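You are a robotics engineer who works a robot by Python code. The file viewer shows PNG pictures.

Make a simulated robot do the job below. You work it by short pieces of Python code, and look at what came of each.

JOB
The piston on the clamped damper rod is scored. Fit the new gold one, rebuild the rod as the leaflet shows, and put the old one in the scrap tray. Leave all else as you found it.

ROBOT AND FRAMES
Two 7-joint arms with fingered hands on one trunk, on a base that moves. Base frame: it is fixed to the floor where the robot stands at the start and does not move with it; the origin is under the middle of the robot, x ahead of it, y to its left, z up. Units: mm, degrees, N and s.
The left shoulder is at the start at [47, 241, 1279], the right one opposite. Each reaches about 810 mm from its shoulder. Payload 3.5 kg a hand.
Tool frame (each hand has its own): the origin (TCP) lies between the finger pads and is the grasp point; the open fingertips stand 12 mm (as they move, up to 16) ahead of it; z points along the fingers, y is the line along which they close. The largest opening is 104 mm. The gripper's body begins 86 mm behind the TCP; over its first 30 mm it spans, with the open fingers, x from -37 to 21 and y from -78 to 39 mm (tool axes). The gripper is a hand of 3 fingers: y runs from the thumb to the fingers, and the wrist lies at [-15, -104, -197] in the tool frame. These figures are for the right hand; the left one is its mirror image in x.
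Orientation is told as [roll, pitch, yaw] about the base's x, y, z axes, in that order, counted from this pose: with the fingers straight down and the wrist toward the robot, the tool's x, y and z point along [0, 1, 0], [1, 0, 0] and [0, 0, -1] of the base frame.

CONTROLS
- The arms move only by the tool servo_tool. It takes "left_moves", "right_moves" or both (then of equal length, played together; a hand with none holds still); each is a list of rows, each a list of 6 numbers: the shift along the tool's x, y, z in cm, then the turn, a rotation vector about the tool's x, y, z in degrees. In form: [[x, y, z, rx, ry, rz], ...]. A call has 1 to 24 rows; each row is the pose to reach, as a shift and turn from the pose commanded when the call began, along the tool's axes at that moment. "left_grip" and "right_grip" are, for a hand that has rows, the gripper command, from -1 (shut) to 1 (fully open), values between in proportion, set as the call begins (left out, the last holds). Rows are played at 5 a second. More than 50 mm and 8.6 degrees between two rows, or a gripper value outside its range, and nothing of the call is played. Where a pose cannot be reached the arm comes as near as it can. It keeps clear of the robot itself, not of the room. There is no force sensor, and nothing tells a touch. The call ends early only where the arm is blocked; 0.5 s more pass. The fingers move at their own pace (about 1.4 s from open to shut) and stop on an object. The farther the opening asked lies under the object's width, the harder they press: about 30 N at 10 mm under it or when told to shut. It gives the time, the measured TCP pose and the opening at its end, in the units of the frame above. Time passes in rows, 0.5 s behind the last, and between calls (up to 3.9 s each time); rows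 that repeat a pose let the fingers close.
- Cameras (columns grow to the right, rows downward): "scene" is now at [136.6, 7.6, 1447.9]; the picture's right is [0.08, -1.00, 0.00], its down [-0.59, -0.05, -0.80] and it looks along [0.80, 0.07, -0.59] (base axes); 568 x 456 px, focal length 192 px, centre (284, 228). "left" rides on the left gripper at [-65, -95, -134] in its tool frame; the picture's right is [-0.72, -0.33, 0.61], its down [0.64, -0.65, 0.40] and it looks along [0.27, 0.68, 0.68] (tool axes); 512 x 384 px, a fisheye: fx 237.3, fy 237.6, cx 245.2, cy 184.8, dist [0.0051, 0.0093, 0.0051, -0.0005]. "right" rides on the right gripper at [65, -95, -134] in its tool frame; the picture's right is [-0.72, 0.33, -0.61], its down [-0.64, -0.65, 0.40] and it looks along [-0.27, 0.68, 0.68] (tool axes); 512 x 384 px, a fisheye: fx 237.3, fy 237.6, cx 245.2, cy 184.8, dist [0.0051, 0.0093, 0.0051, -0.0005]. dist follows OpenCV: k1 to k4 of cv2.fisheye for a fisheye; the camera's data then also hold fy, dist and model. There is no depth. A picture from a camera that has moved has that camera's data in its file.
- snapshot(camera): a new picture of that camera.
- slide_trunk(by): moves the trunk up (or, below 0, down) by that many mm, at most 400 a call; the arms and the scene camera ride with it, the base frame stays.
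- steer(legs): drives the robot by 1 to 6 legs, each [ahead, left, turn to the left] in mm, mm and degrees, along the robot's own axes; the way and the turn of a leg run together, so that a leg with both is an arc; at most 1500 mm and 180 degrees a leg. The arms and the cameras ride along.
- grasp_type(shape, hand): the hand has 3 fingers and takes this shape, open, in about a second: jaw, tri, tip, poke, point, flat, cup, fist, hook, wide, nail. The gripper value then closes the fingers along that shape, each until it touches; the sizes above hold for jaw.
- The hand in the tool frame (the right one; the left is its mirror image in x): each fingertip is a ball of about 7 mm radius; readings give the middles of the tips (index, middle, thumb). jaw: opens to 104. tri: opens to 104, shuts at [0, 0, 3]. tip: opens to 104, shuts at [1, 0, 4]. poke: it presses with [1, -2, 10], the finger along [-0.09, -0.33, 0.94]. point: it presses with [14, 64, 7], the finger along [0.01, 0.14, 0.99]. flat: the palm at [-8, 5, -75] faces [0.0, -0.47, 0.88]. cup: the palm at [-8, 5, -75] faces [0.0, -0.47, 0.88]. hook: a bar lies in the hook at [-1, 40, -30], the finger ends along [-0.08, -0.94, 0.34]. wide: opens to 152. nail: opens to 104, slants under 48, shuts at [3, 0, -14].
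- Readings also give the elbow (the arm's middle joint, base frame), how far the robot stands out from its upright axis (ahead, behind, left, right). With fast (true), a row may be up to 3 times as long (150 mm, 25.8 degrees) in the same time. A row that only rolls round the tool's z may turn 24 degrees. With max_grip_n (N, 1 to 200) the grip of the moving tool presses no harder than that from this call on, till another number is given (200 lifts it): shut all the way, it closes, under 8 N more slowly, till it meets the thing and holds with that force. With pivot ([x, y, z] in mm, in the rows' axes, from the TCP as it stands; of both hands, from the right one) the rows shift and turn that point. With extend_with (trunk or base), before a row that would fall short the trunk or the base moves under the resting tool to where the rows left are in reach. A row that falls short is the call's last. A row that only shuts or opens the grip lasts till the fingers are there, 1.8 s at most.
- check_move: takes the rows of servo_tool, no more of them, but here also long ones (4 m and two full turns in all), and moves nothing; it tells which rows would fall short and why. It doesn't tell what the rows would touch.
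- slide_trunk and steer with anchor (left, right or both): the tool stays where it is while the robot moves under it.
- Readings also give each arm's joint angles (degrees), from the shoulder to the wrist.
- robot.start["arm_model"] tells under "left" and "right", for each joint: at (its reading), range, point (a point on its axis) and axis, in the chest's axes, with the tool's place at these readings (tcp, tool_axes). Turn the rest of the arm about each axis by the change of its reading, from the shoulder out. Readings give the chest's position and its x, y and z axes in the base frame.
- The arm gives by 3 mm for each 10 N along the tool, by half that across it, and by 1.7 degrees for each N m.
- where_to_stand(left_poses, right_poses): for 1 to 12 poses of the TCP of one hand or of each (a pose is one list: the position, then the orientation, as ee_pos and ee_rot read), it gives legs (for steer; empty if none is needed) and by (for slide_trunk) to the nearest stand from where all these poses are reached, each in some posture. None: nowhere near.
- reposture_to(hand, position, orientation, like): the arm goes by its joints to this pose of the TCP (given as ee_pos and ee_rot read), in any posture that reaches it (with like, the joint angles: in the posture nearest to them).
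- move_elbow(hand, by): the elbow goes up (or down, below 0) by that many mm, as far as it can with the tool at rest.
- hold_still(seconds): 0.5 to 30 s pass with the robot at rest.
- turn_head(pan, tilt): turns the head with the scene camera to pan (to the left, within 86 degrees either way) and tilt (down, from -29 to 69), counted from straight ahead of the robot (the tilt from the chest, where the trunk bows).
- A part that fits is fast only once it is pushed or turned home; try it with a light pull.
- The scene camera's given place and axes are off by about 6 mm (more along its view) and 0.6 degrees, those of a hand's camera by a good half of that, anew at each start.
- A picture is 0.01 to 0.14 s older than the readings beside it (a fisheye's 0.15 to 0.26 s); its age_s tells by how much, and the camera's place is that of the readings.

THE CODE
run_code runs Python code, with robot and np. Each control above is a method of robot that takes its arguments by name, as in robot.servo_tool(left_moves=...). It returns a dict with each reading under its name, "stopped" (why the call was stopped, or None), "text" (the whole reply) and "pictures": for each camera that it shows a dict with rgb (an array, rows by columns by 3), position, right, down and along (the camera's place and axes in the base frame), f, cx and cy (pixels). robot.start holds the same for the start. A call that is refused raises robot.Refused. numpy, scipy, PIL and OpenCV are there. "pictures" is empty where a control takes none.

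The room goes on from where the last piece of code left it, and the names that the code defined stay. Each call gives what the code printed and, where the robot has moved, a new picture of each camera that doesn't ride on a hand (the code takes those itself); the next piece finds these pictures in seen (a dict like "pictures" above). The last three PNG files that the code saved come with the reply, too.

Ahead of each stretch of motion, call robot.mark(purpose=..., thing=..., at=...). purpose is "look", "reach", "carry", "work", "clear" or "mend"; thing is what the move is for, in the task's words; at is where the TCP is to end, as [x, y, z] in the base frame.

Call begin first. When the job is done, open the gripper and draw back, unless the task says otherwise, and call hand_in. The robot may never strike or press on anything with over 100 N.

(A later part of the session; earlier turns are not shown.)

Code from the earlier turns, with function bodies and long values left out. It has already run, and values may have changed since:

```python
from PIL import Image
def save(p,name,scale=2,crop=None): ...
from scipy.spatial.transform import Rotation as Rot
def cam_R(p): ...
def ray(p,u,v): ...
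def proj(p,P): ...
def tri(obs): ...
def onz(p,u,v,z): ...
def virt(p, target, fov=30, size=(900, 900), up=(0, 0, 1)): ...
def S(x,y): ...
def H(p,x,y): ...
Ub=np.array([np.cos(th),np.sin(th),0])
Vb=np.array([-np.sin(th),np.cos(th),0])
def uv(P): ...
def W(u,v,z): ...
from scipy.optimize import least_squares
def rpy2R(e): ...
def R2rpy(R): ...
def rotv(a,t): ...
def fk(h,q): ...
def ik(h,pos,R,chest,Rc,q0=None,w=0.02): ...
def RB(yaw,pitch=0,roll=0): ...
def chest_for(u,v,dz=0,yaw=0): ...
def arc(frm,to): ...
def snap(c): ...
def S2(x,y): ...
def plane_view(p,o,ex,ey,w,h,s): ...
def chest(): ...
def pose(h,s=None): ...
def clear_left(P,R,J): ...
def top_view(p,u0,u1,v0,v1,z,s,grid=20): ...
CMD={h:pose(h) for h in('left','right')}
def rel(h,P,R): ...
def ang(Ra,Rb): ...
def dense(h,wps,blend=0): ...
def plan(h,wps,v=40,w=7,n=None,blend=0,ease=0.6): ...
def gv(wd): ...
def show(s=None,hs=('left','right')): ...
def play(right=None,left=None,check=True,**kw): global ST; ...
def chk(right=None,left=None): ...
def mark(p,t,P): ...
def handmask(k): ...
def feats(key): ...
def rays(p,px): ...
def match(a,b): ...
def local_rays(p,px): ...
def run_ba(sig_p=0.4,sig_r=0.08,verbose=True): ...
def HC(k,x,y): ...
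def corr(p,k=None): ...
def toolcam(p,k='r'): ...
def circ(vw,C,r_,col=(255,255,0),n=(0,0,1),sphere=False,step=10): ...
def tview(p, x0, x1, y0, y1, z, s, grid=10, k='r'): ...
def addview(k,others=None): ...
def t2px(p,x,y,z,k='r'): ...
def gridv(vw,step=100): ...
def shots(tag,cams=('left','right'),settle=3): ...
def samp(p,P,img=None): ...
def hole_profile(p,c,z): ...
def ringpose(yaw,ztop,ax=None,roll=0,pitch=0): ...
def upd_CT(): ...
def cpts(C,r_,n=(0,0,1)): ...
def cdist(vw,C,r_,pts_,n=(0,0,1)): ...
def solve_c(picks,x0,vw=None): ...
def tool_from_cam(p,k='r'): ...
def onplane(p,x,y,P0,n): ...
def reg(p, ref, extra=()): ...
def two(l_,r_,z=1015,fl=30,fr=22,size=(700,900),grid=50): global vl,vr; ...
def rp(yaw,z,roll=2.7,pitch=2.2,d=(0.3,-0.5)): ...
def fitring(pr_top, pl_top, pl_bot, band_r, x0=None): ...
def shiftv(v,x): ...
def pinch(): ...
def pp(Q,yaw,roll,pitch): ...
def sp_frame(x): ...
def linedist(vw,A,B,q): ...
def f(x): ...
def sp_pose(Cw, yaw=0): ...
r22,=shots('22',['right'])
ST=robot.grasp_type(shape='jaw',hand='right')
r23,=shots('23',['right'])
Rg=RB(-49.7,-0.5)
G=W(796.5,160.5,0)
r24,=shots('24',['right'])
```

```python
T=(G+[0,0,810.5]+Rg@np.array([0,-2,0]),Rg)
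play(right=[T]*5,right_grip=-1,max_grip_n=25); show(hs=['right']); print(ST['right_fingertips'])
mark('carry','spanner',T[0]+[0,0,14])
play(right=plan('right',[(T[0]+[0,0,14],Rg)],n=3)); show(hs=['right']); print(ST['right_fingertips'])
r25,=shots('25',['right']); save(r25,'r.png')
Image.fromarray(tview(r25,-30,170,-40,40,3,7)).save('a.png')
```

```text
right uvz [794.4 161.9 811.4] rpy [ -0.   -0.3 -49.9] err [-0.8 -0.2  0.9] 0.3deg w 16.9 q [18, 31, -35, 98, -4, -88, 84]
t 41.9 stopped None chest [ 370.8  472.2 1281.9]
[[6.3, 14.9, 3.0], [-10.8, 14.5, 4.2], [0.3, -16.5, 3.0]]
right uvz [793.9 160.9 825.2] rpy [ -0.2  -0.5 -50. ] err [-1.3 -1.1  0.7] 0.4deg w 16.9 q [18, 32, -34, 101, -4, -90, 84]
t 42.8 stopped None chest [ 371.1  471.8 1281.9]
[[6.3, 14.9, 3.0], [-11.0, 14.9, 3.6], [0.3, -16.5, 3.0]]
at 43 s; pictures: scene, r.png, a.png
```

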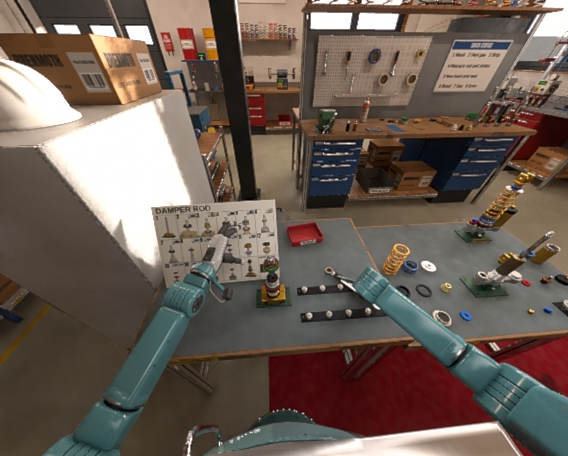

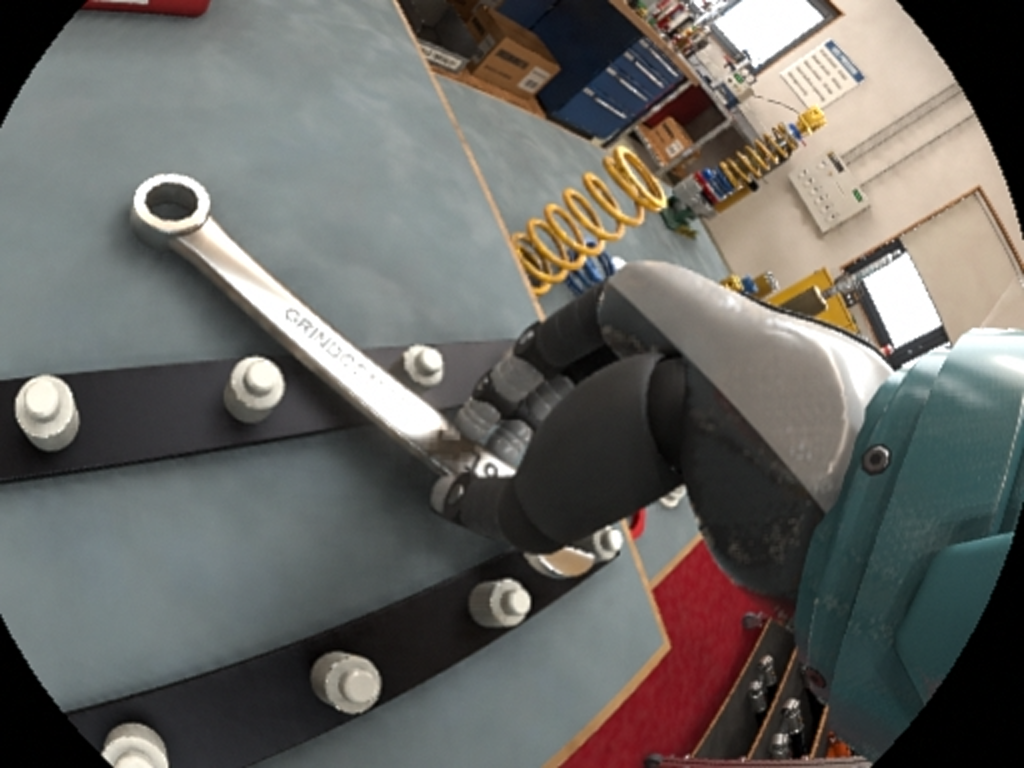

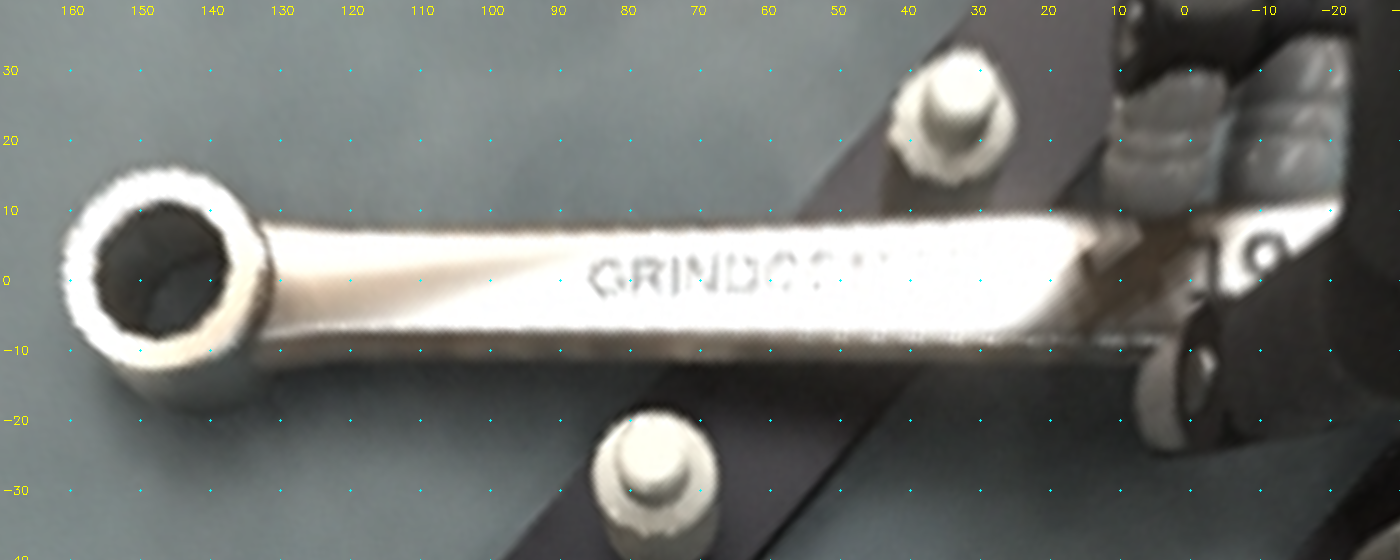

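```python
play(right=plan('right',[(T[0]+[0,0,45],Rg)],n=4)); show(hs=['right']); print(ST['right_fingertips'])
r26,=shots('26',['right']); save(r26,'r.png')
Image.fromarray(np.vstack([tview(p,-30,170,-30,30,3,7) for p in(r25,r26)])).save('a.png')
```

```text
right uvz [794.7 160.7 857.7] rpy [ -0.1  -0.5 -50. ] err [-0.5 -1.3  2.2] 0.3deg w 4.5 q [19, 33, -33, 106, -2, -95, 82]
t 44.1 stopped None chest [ 371.1  471.9 1281.9]
[[6.0, 10.1, 2.9], [-10.8, 8.9, 2.4], [-0.6, -8.0, 2.4]]
at 44 s; pictures: scene, r.png, a.png
```

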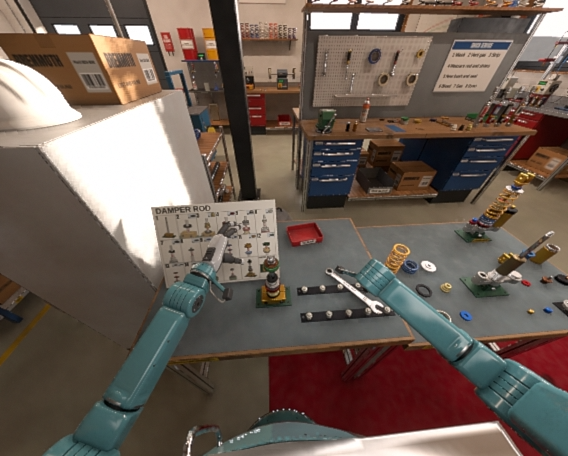

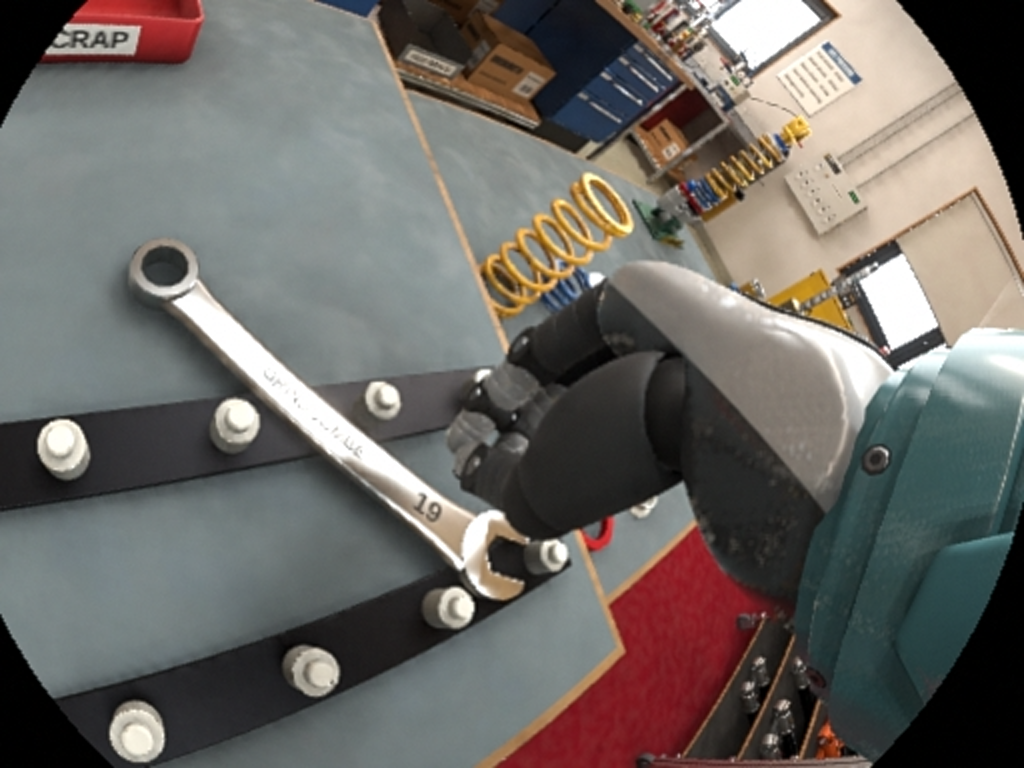

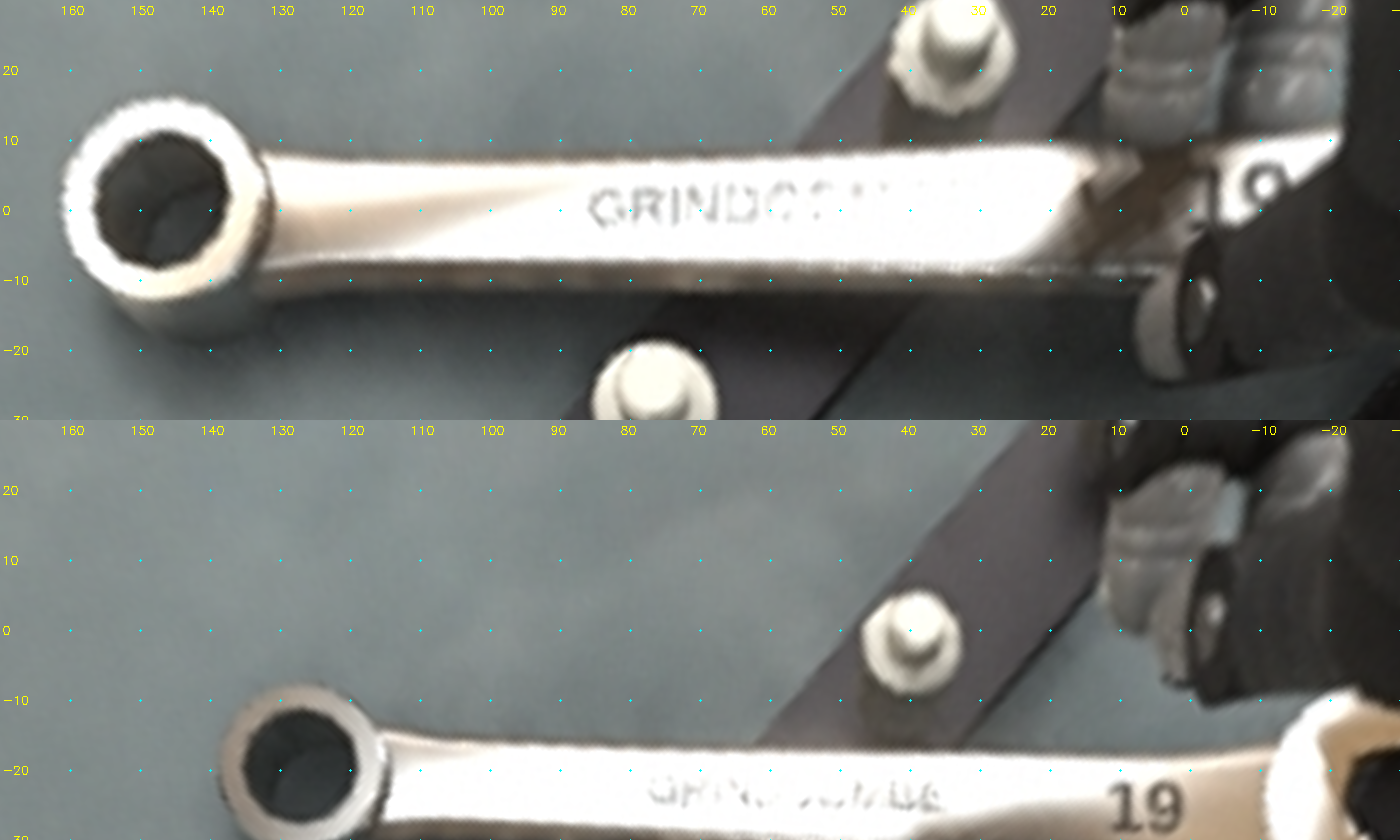

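```python
r27,=shots('27',['right'],settle=0)
Image.fromarray(top_view(corr(r27),730,940,90,290,811,5,10)).save('a.png'); print(uv(corr(r27)['position']))
```

```text
[783.4 275.2 990.7]
at 44 s; pictures: a.png
```

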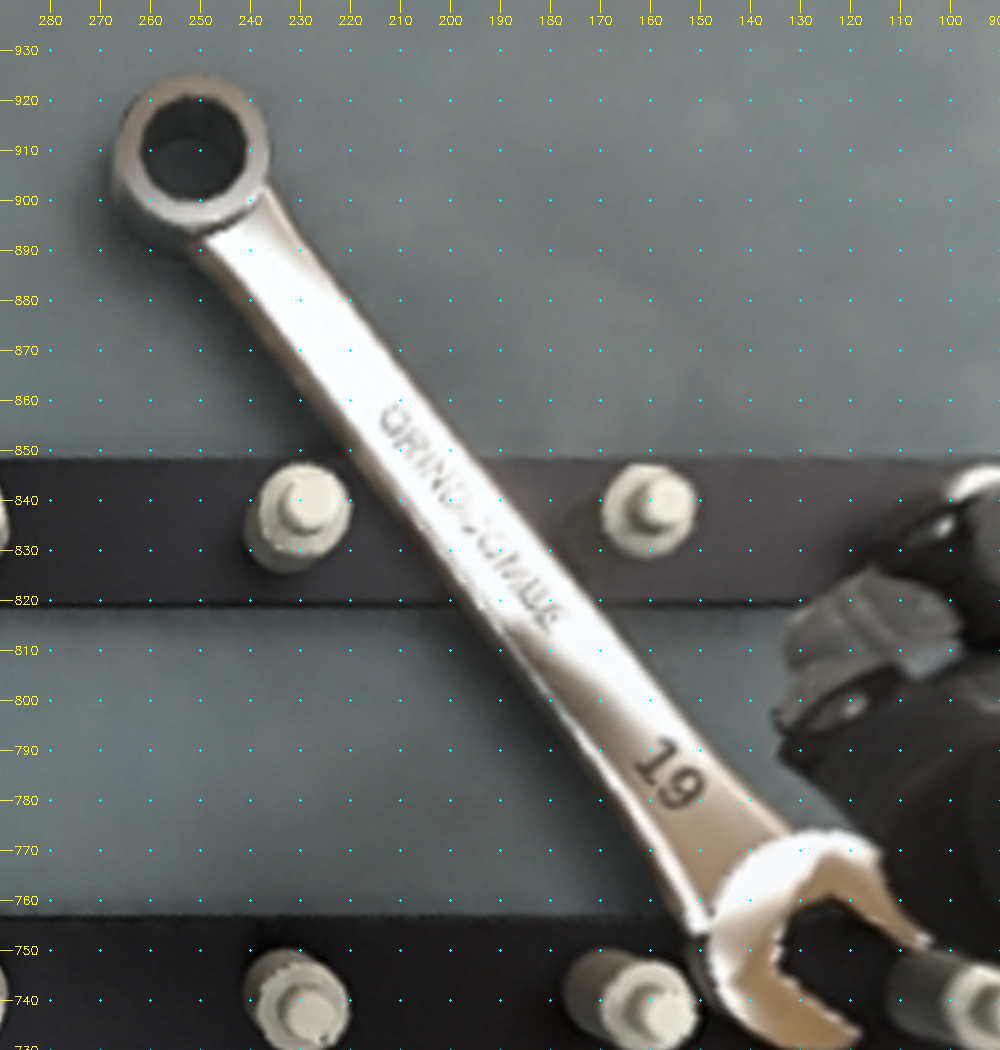

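```python
Rg=RB(-52,-0.5); C=W(909.3,251.6,0); G=C+Rg@np.array([2,0,0]); G[2]=0
mark('mend','spanner, prop it on a peg',G+[0,0,811])
play(right=plan('right',[(G+[0,0,850],Rg),(G+[0,0,811.3],Rg)],v=26,blend=22),right_grip=gv(42),max_grip_n=200); show(hs=['right']); print(ST['right_fingertips'])
r28,=shots('28',['right']); save(r28,'r.png')
Image.fromarray(tview(r28,-60,60,-45,45,0.5,9)).save('a.png')
```

```text
right uvz [910.6 252.4 812.3] rpy [ -0.3  -0.6 -51.9] err [-0.3 -0.4  1. ] 0.3deg w 41.1 q [40, 9, -40, 62, -9, -82, 85]
t 46.3 stopped None chest [ 370.6  472.1 1282.2]
[[6.5, 27.4, 4.4], [-11.2, 28.4, 3.6], [-1.8, -29.5, 3.1]]
at 46 s; pictures: scene, r.png, a.png
```

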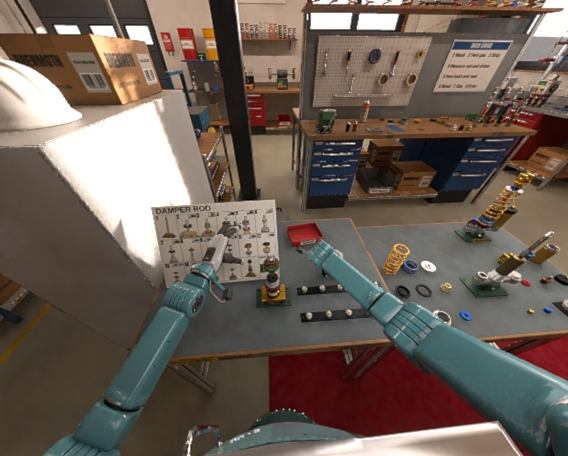

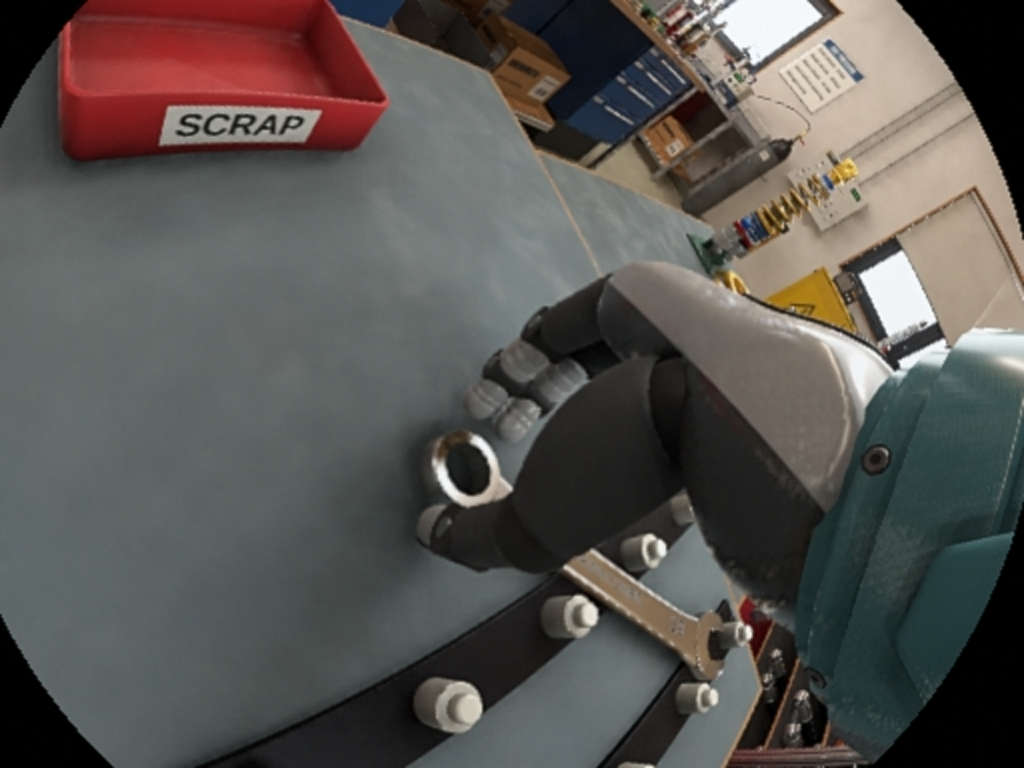

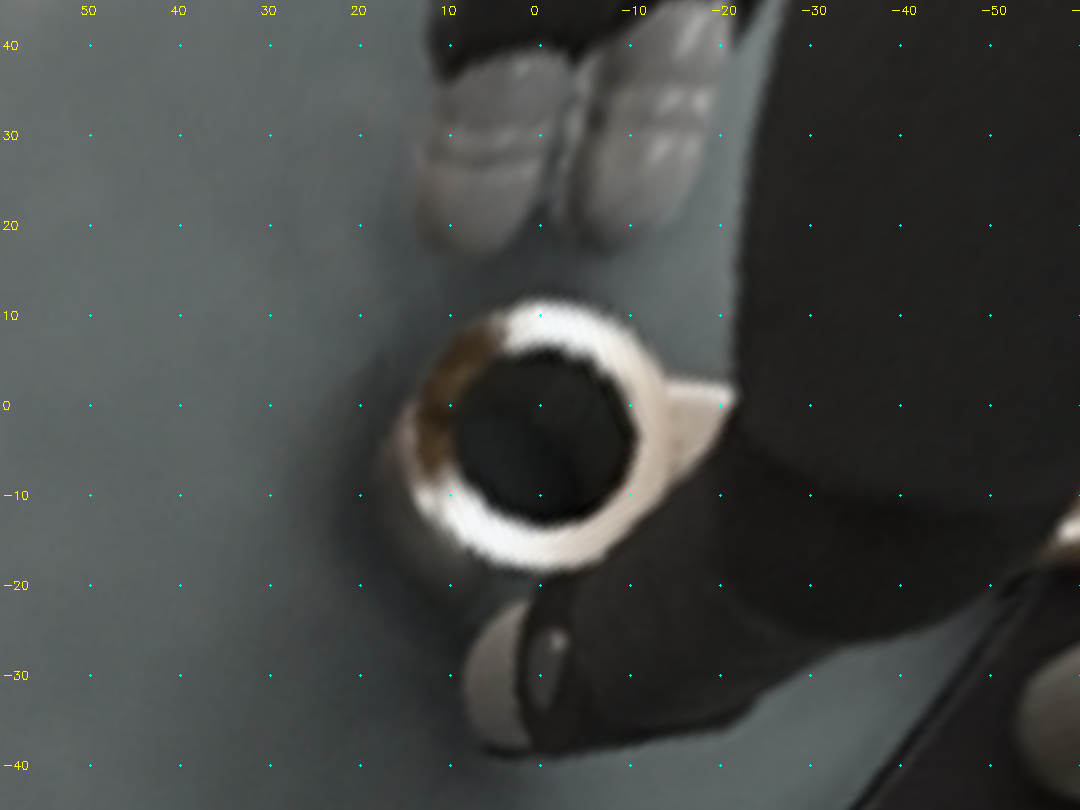

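```python
T0=(CMD['right'][0]+Rg@np.array([0,-1.2,0.5]),Rg)
play(right=[T0]*4,right_grip=-1,max_grip_n=18); print(ST['right_gripper_width'],ST['right_fingertips'])
Hp=W(750,127,807)
def about(T,piv,rv):
    M=Rot.from_rotvec(rv,degrees=True).as_matrix(); return (piv+M@(T[0]-piv),M@T[1])
def azv(a): return np.cos(np.radians(a))*Ub+np.sin(np.radians(a))*Vb
def swing(lift,turn): return about(about(T0,Hp,azv(38-90)*lift),Hp,[0,0,turn])
mark('mend','spanner, prop it on a peg',swing(9,13)[0])
pr=[swing(a,b) for a,b in((1.5,0),(4,0),(7,0),(9.5,1),(11,3.5),(11,7),(11,10.5),(11,12.5),(11,13))]
play(right=pr); show(hs=['right']); print(ST['right_fingertips'])
r29,=shots('29',['right']); save(r29,'r.png')
Image.fromarray(top_view(corr(r29),720,900,90,310,829,5,10)).save('a.png'); print(uv(corr(r29)['position']))
```

```text
20.7 [[5.8, 16.5, 3.6], [-10.8, 15.2, 3.5], [0.5, -23.2, 4.3]]
right uvz [874.9 282.6 848.5] rpy [ 11.   -0.7 -39.6] err [ 0.2 -0.4 -1.2] 0.5deg w 19.6 q [29, 20, -40, 92, -4, -80, 82]
t 49.6 stopped None chest [ 371.1  471.9 1281.9]
[[5.0, 15.4, 3.6], [-10.8, 15.2, 3.5], [-0.2, -20.5, 3.1]]
[822.6 370.7 992.5]
at 50 s; pictures: scene, r.png, a.png
```

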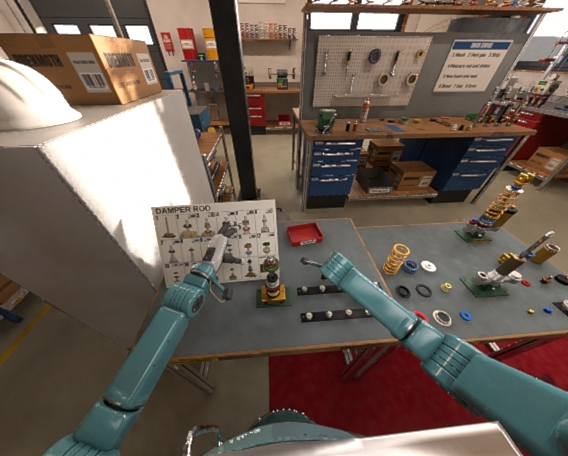

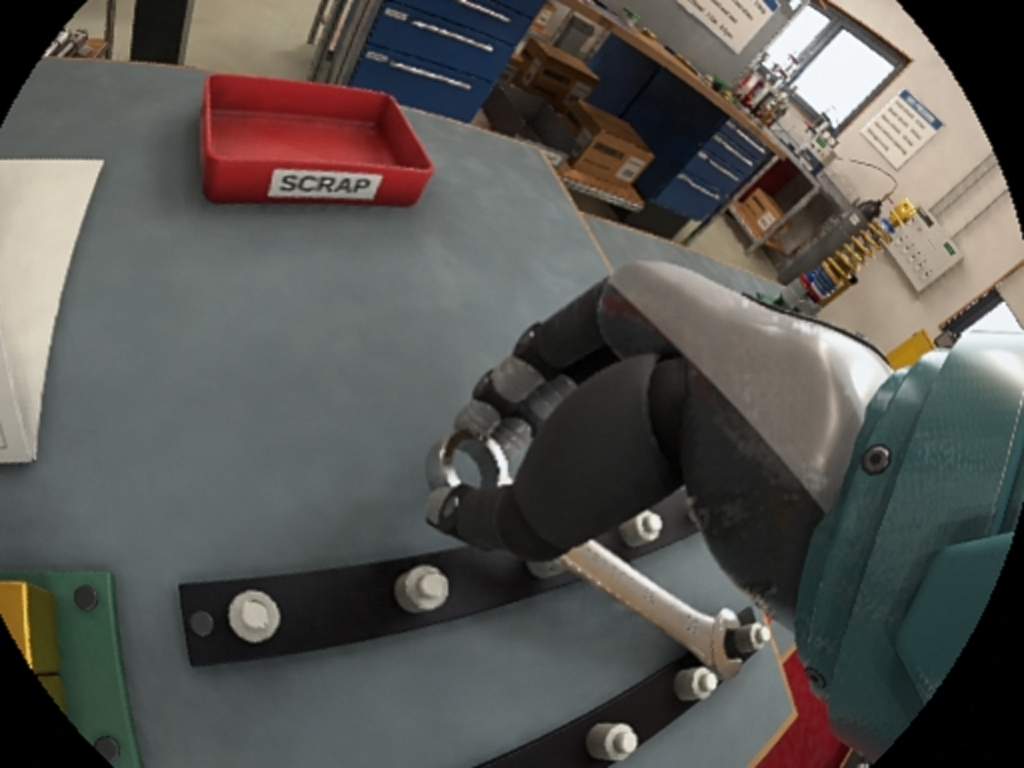

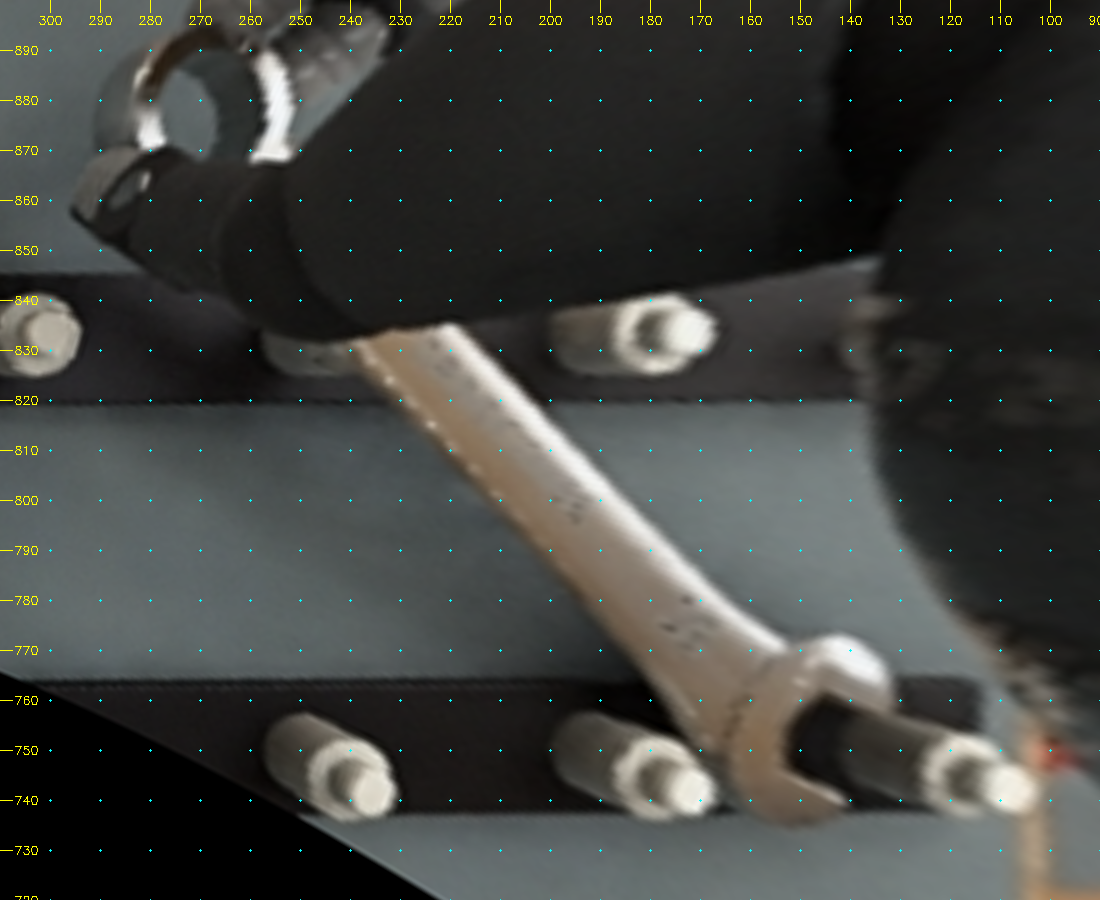

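```python
play(right=[swing(10.3,12.4),swing(9.2,12.3),swing(8.4,12.3)]); 
r30,=shots('30',['right'],settle=1)
T=CMD['right']
mark('clear','spanner',T[0]+[0,0,15])
play(right=[T,T,(T[0]+[0,0,3],T[1]),(T[0]+[0,0,12],T[1]),(T[0]+[0,0,22],T[1])],right_grip=gv(40)); show(hs=['right'])
r31,=shots('31',['right']); save(r31,'r.png')
Image.fromarray(top_view(corr(r31),720,900,90,310,829,5,10)).save('a.png'); print(uv(corr(r31)['position']))
```

```text
right uvz [876.8 282.4 864.3] rpy [  8.3  -0.5 -40. ] err [-0.9 -0.5  1.7] 0.2deg w 37.8 q [31, 19, -40, 92, -4, -85, 80]
t 53.3 stopped None chest [ 371.   471.9 1281.9]
[ 831.5  376.3 1006.2]
at 53 s; pictures: scene, r.png, a.png
```

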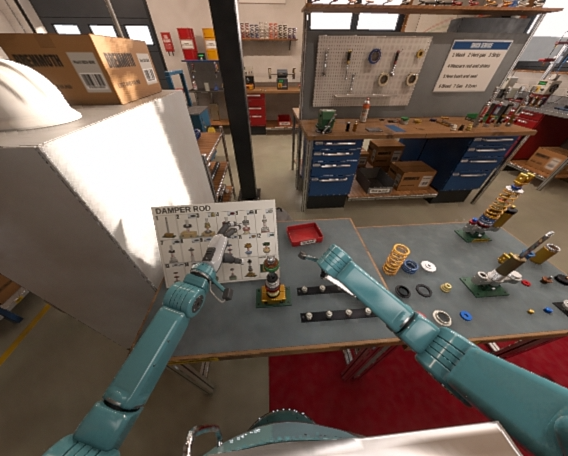

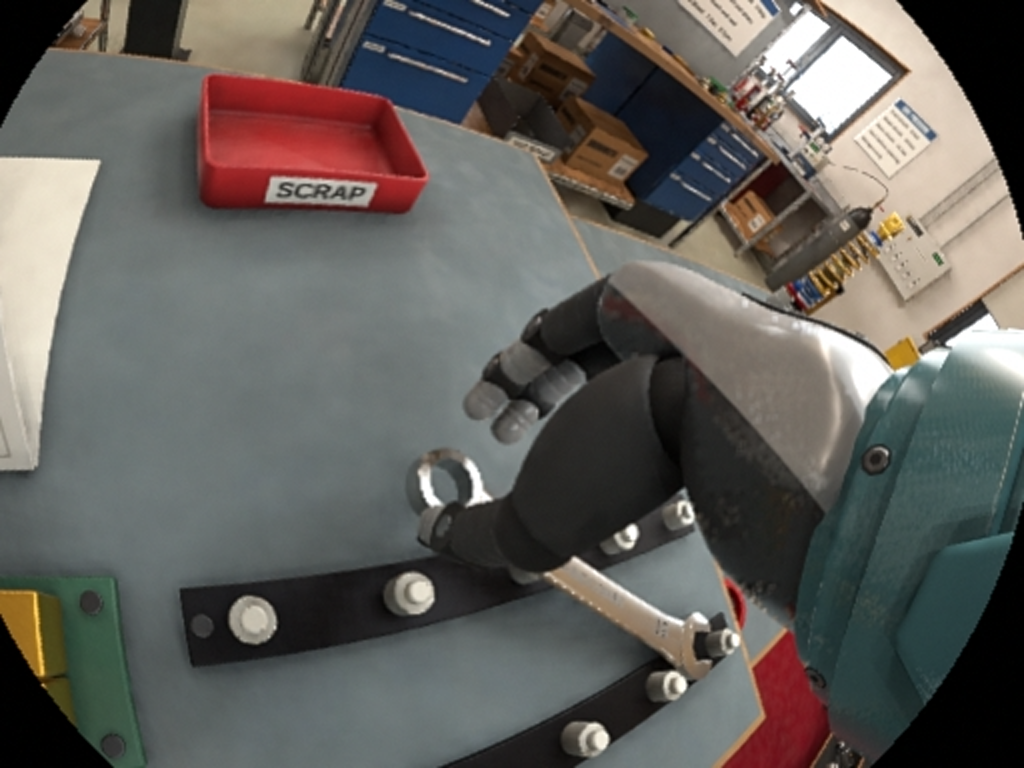

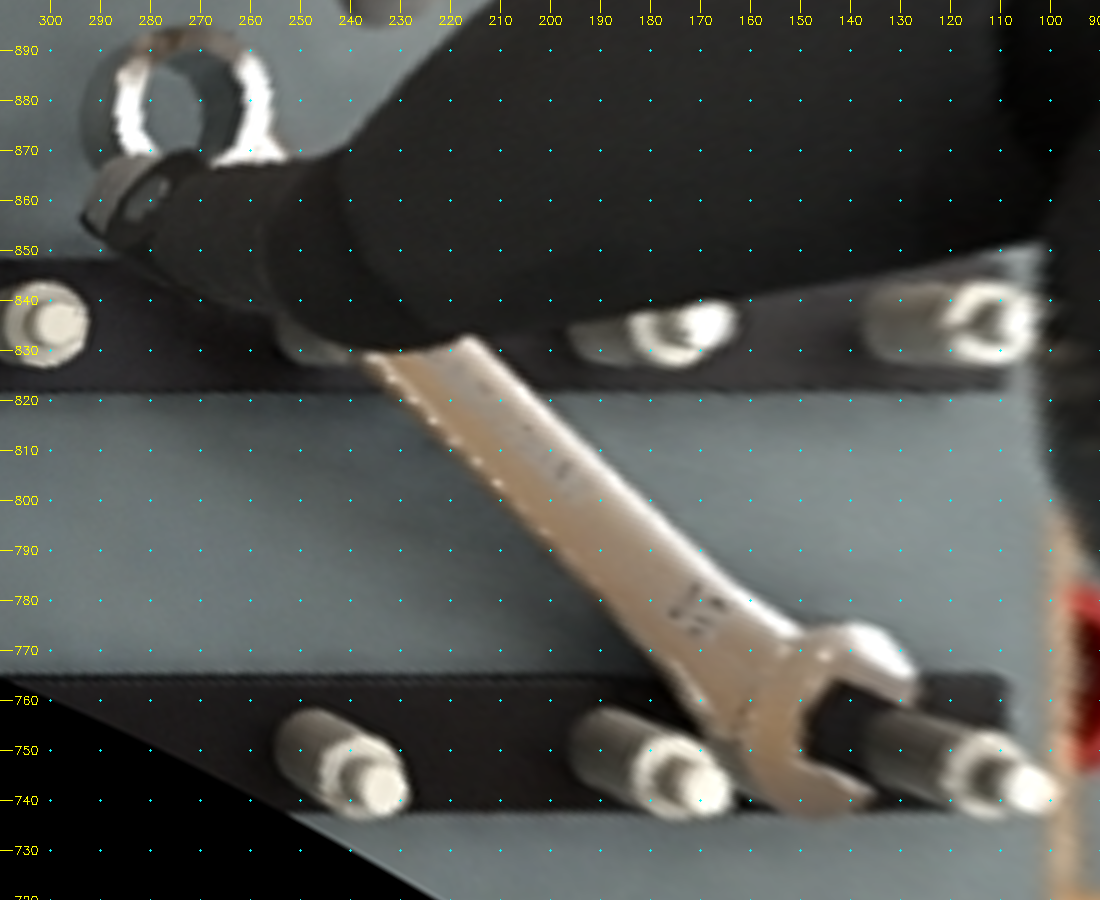

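```python
Rg=RB(-38.7,0,8); Cc=W(808.5,196,821)
mark('reach','spanner',Cc)
play(right=plan('right',[(Cc-Rg@np.array([0,0,22]),Rg)],v=25),right_grip=gv(30)); show(hs=['right']); print(ST['right_fingertips'])
r32,=shots('32',['right']); save(r32,'r.png')
Image.fromarray(tview(r32,-110,140,-45,45,19.5,5.5)).save('a.png')
```

```text
right uvz [806.4 192.2 843.8] rpy [  8.2  -0.2 -39.1] err [-0.2 -1.4  1. ] 0.5deg w 30.4 q [16, 36, -34, 107, 2, -80, 81]
t 55.1 stopped None chest [ 370.9  471.8 1281.8]
[[6.1, 21.3, 3.8], [-11.5, 22.0, 4.1], [-0.6, -23.3, 3.0]]
at 55 s; pictures: scene, r.png, a.png
```

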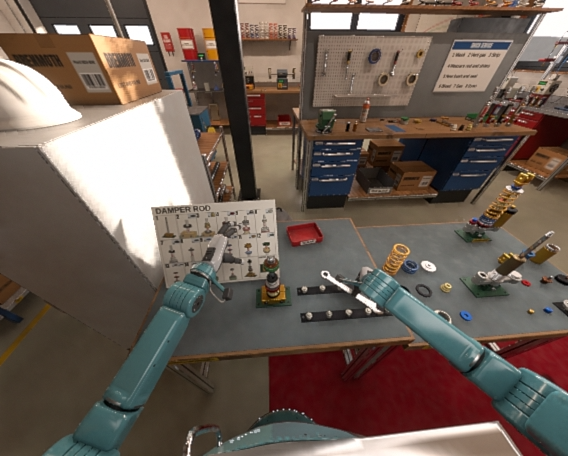

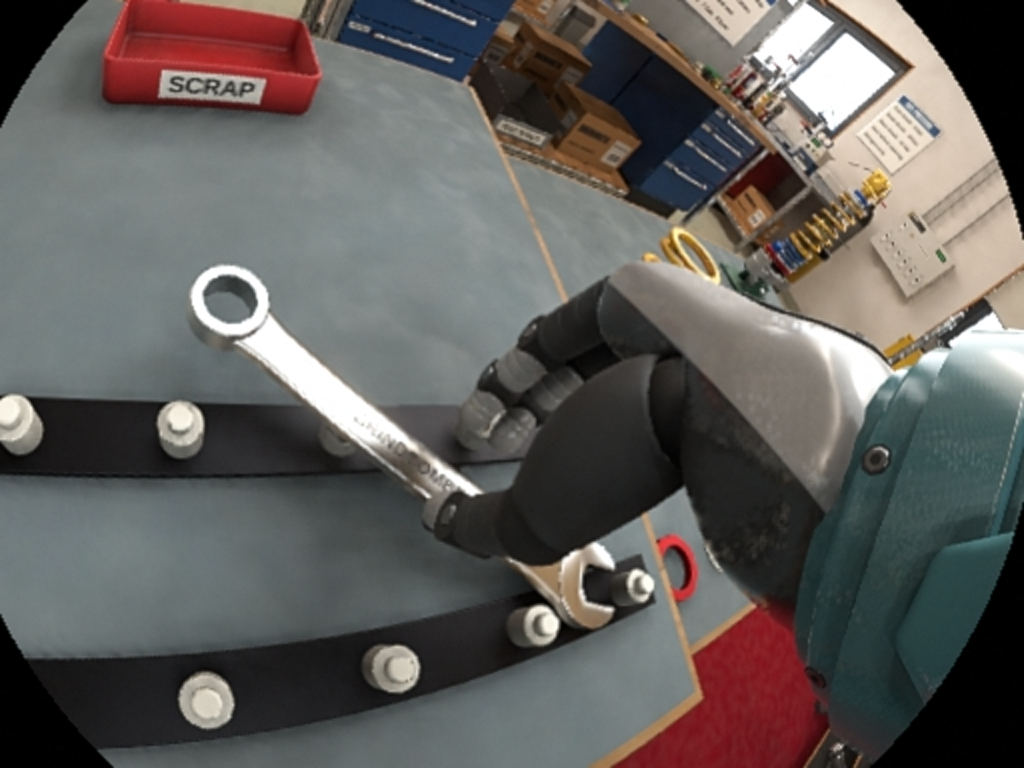

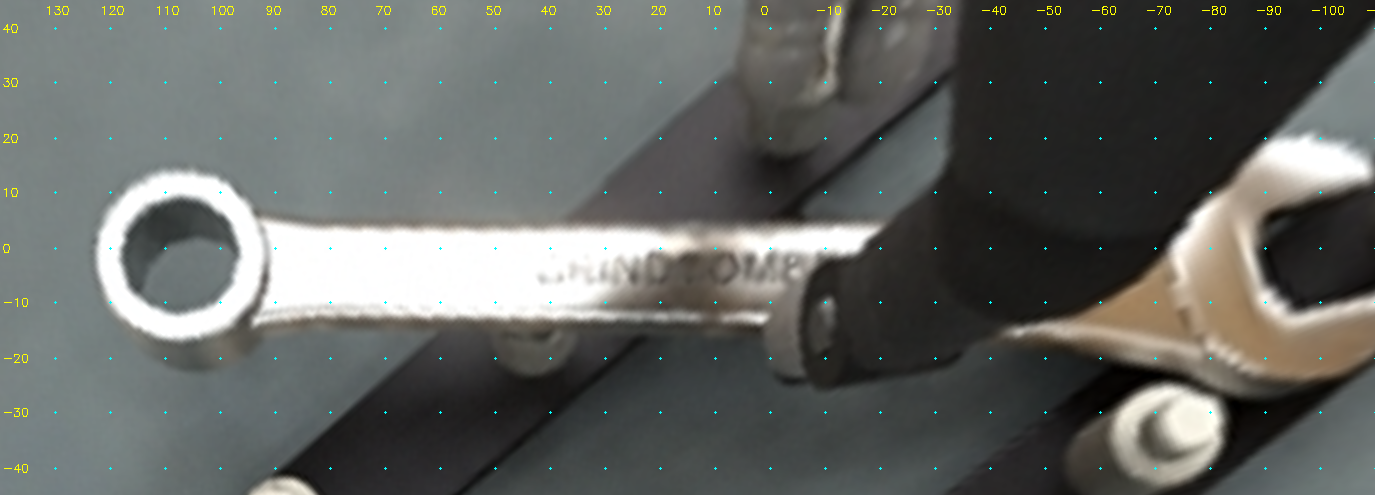

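```python
P,R=CMD['right']; T=(P+R@np.array([-2,-3,25.3]),R)
play(right=plan('right',[(P+R@np.array([-2,-3,10]),R),T],n=4,blend=5)); show(hs=['right']); print(ST['right_fingertips'])
play(right=[T]*4,right_grip=-1,max_grip_n=25); show(hs=['right']); print(ST['right_fingertips'])
r33,=shots('33',['right'])
mark('carry','spanner',T[0]+[0,0,30])
play(right=plan('right',[(T[0]+[0,0,30],RB(-38.7,0,2))],n=5)); show(hs=['right']); print(ST['right_fingertips'])
r34,=shots('34',['right']); save(r34,'r.png')
Image.fromarray(np.vstack([tview(p,-110,140,-35,35,-4.5,5.5) for p in(r33,r34)])).save('a.png')
```

```text
right uvz [802.7 194.3 820.9] rpy [  7.8  -0.5 -39.2] err [-2.5 -2.3  3.4] 0.7deg w 29.9 q [15, 34, -35, 104, -2, -76, 82]
t 56.4 stopped None chest [ 370.2  472.  1281.8]
[[6.1, 21.3, 3.8], [-11.4, 20.3, 4.2], [-0.6, -23.3, 3.0]]
right uvz [804.3 195.7 817.9] rpy [  8.   -0.1 -39. ] err [-0.9 -0.9  0.4] 0.3deg w 2.6 q [15, 34, -35, 103, -1, -76, 82]
t 58.3 stopped None chest [ 371.1  471.8 1281.8]
[[6.8, 2.0, 2.1], [-12.5, 0.8, 1.3], [-1.0, -1.1, -0.8]]
right uvz [804.  195.2 848.2] rpy [  1.9  -0.1 -39. ] err [-1.2 -1.5  0.7] 0.3deg w 0.0 q [20, 34, -37, 106, 0, -87, 78]
t 59.9 stopped None chest [ 370.9  471.9 1281.9]
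[[6.4, -2.1, 3.4], [-13.5, -1.4, 1.6], [-2.1, -1.1, -0.2]]
at 60 s; pictures: scene, r.png, a.png
```

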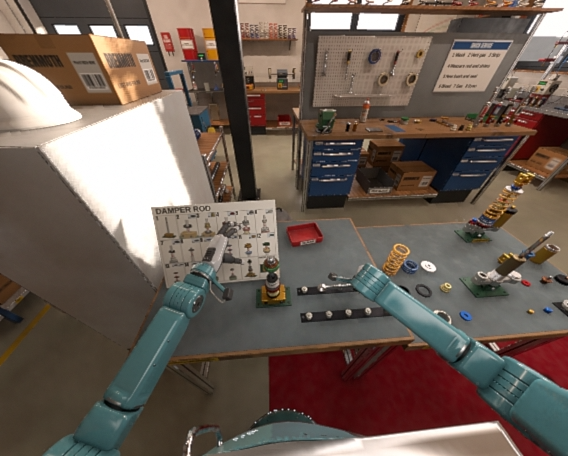

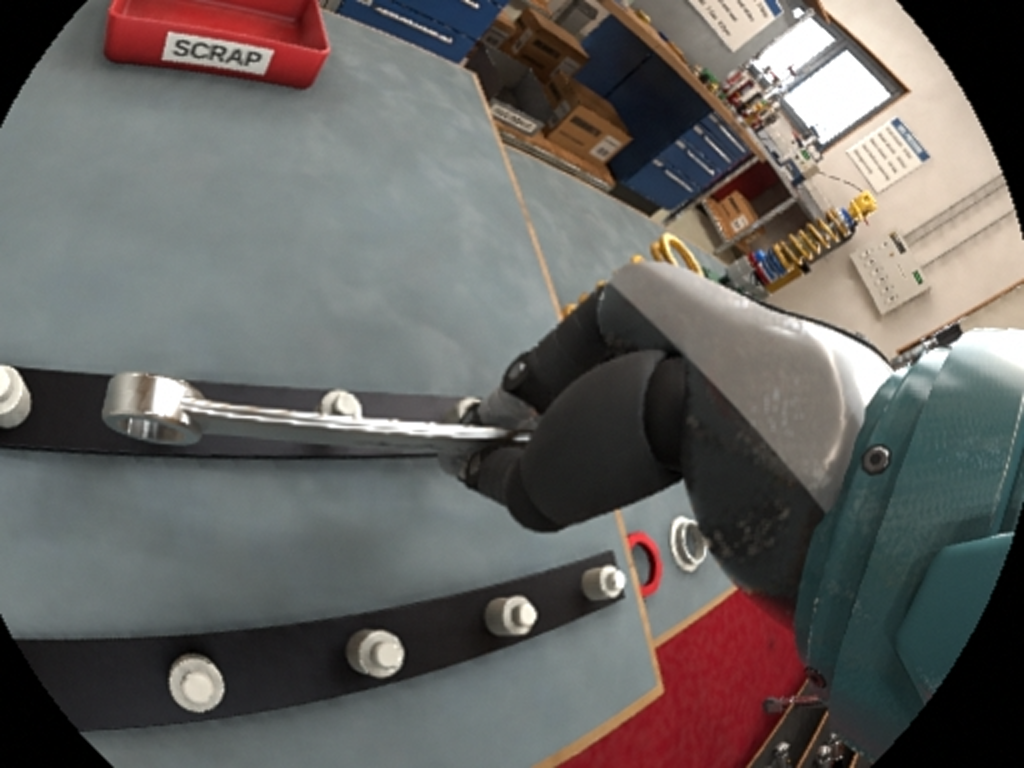

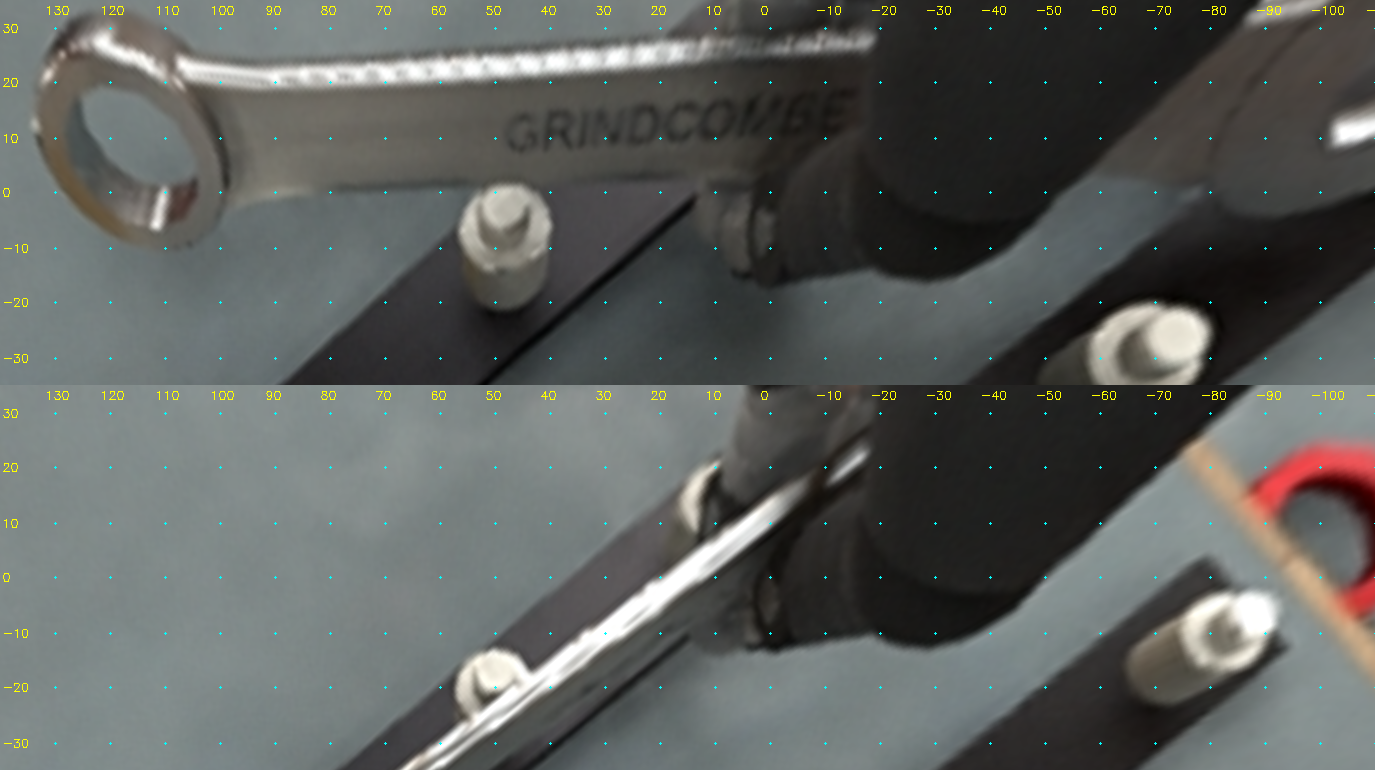

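```python
r35,=shots('35',['right'],settle=0)
tc=toolcam(r35); o,d=ray(tc,150,212); vt=virt(tc,o+d*100,64,(1400,600),up=-cam_R(tc)[:,1]); Image.fromarray(gridv(vt,50)).save('a.png')
save(seen['scene'],'l.png',8,(300,250,420,335))
print(np.abs(r35['rgb'].astype(int)-r34['rgb']).mean())
```

```text
2.4984012179904513
at 60 s; pictures: a.png, l.png
```

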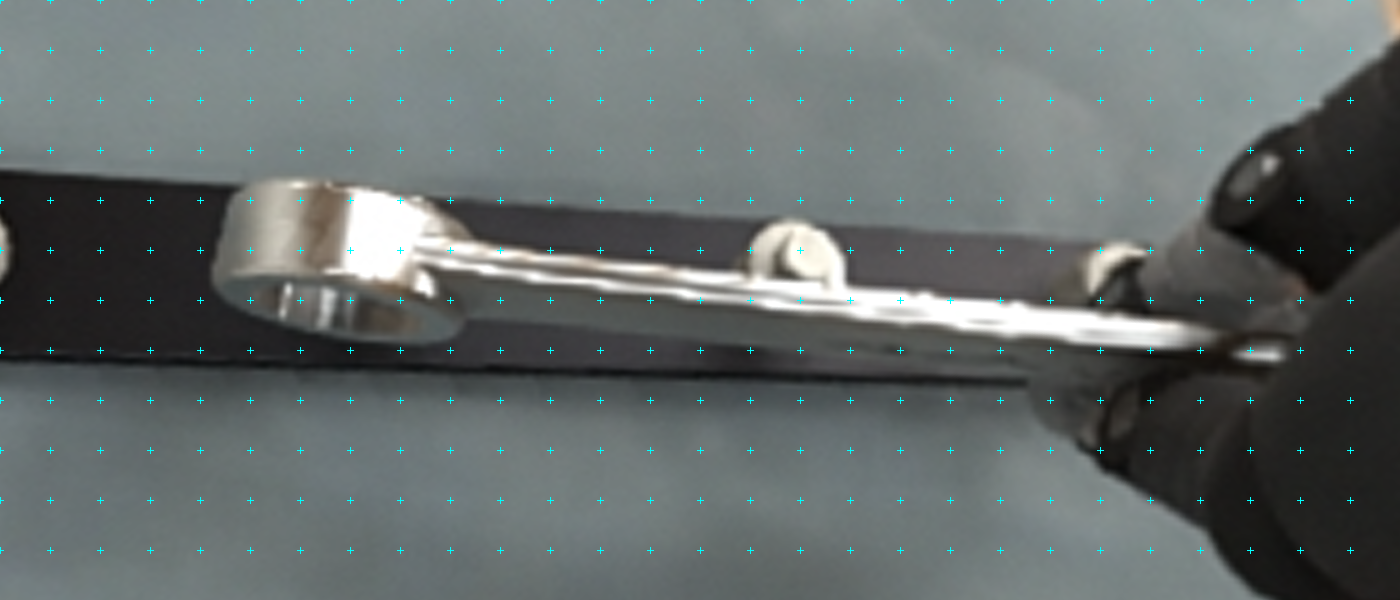

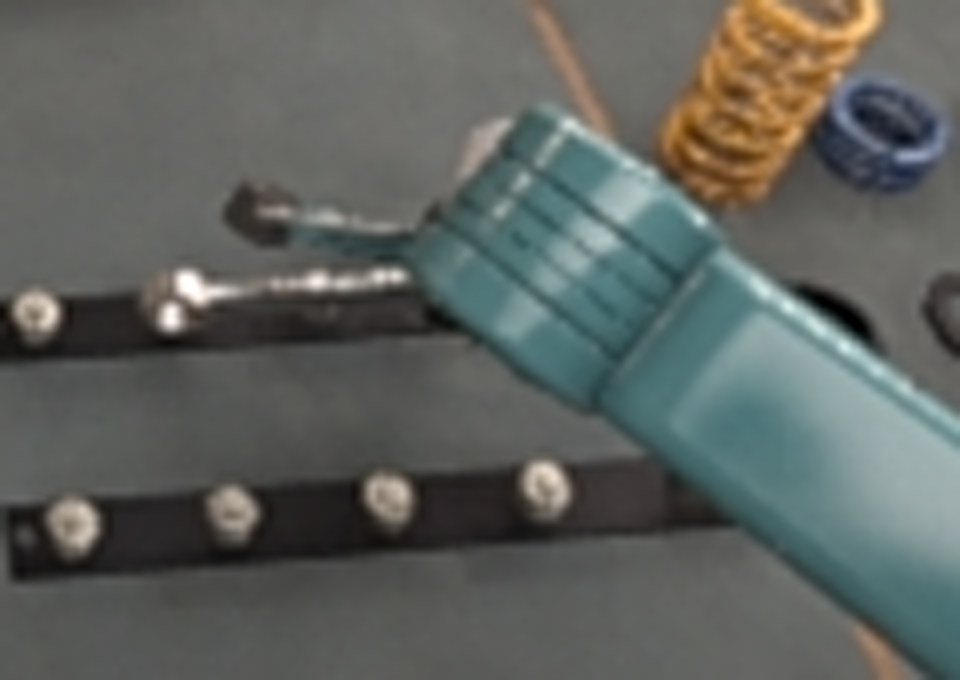

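```python
def f(x):
    C,M=sp_frame(x); n=M[:,2]; top=C-n*5.6; bot=C+n*5.6
    r_=np.r_[cdist(vt,top,15.5,[('L',213),('B',344),(250,306),(320,333),(452,335),(300,273),(380,277),(467,318)],n),
      cdist(vt,bot,15.5,[('T',180),(240,187),(370,187),(440,208),(468,236)],n)]
    r2_=[linedist(vt,C+M@[-30,8,2.5],C+M@[-95,8.6,2.5],q) for q in((560,252),(1100,312))]+[linedist(vt,C+M@[-30,-8,-2.5],C+M@[-95,-8.6,-2.5],q) for q in((560,326),(1000,378))]
    pin=(C+M@[-109,0,0]-[-3,0,-12])*[.5,1,.5]
    return np.r_[r_,r2_,pin]
M0=Rot.from_euler('xz',[-90,-40],degrees=True)
s=least_squares(f,np.r_[80,-70,-10,M0.as_rotvec(degrees=True)],loss='soft_l1',f_scale=4); print(s.x,s.fun.round(0)); Cs,Ms=sp_frame(s.x); print(Ms.round(2).tolist(),Cs+Ms@[-109,0,0])
Pt,Rt=tool_from_cam(corr(r35)); print('ring world',uv(Pt+Rt@Cs),'head',uv(Pt+Rt@(Cs+Ms@[-202,0,0])),'normal',uv(Rt@Ms[:,2]).round(2).tolist())
print(proj(corr(seen['scene'],'s'),Pt+Rt@Cs),300+172/8,250+302/8)
v2=dict(vt); v2['rgb']=vt['rgb'].copy()
for z_ in(-5.6,5.6):
    for r_ in(15.5,): circ(v2,Cs+Ms[:,2]*z_,r_,n=Ms[:,2],step=4,col=(255,255,0) if z_<0 else (255,0,0))
for t in ST['right_fingertips']: circ(v2,t,7,sphere=True,col=(0,255,0))
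save(v2,'a.png',1)
```

```text
[ 95.5 -55.4   8.5 -92.6  16.4 -33.5] [ 1. -2.  6. -1.  1.  5. -4. -4. -2. -2.  1. -1.  5. -1. -2.  0.  2.  4.
  0. -1.]
[[0.84, 0.15, 0.53], [-0.51, -0.14, 0.85], [0.2, -0.98, -0.04]] [  4.3   0.1 -13.5]
ring world [822.6 303.5 842.2] head [795.3 106.6 877.8] normal [0.99, -0.13, 0.06]
[322.5 286.6] 321.5 287.75
at 60 s; pictures: a.png
```

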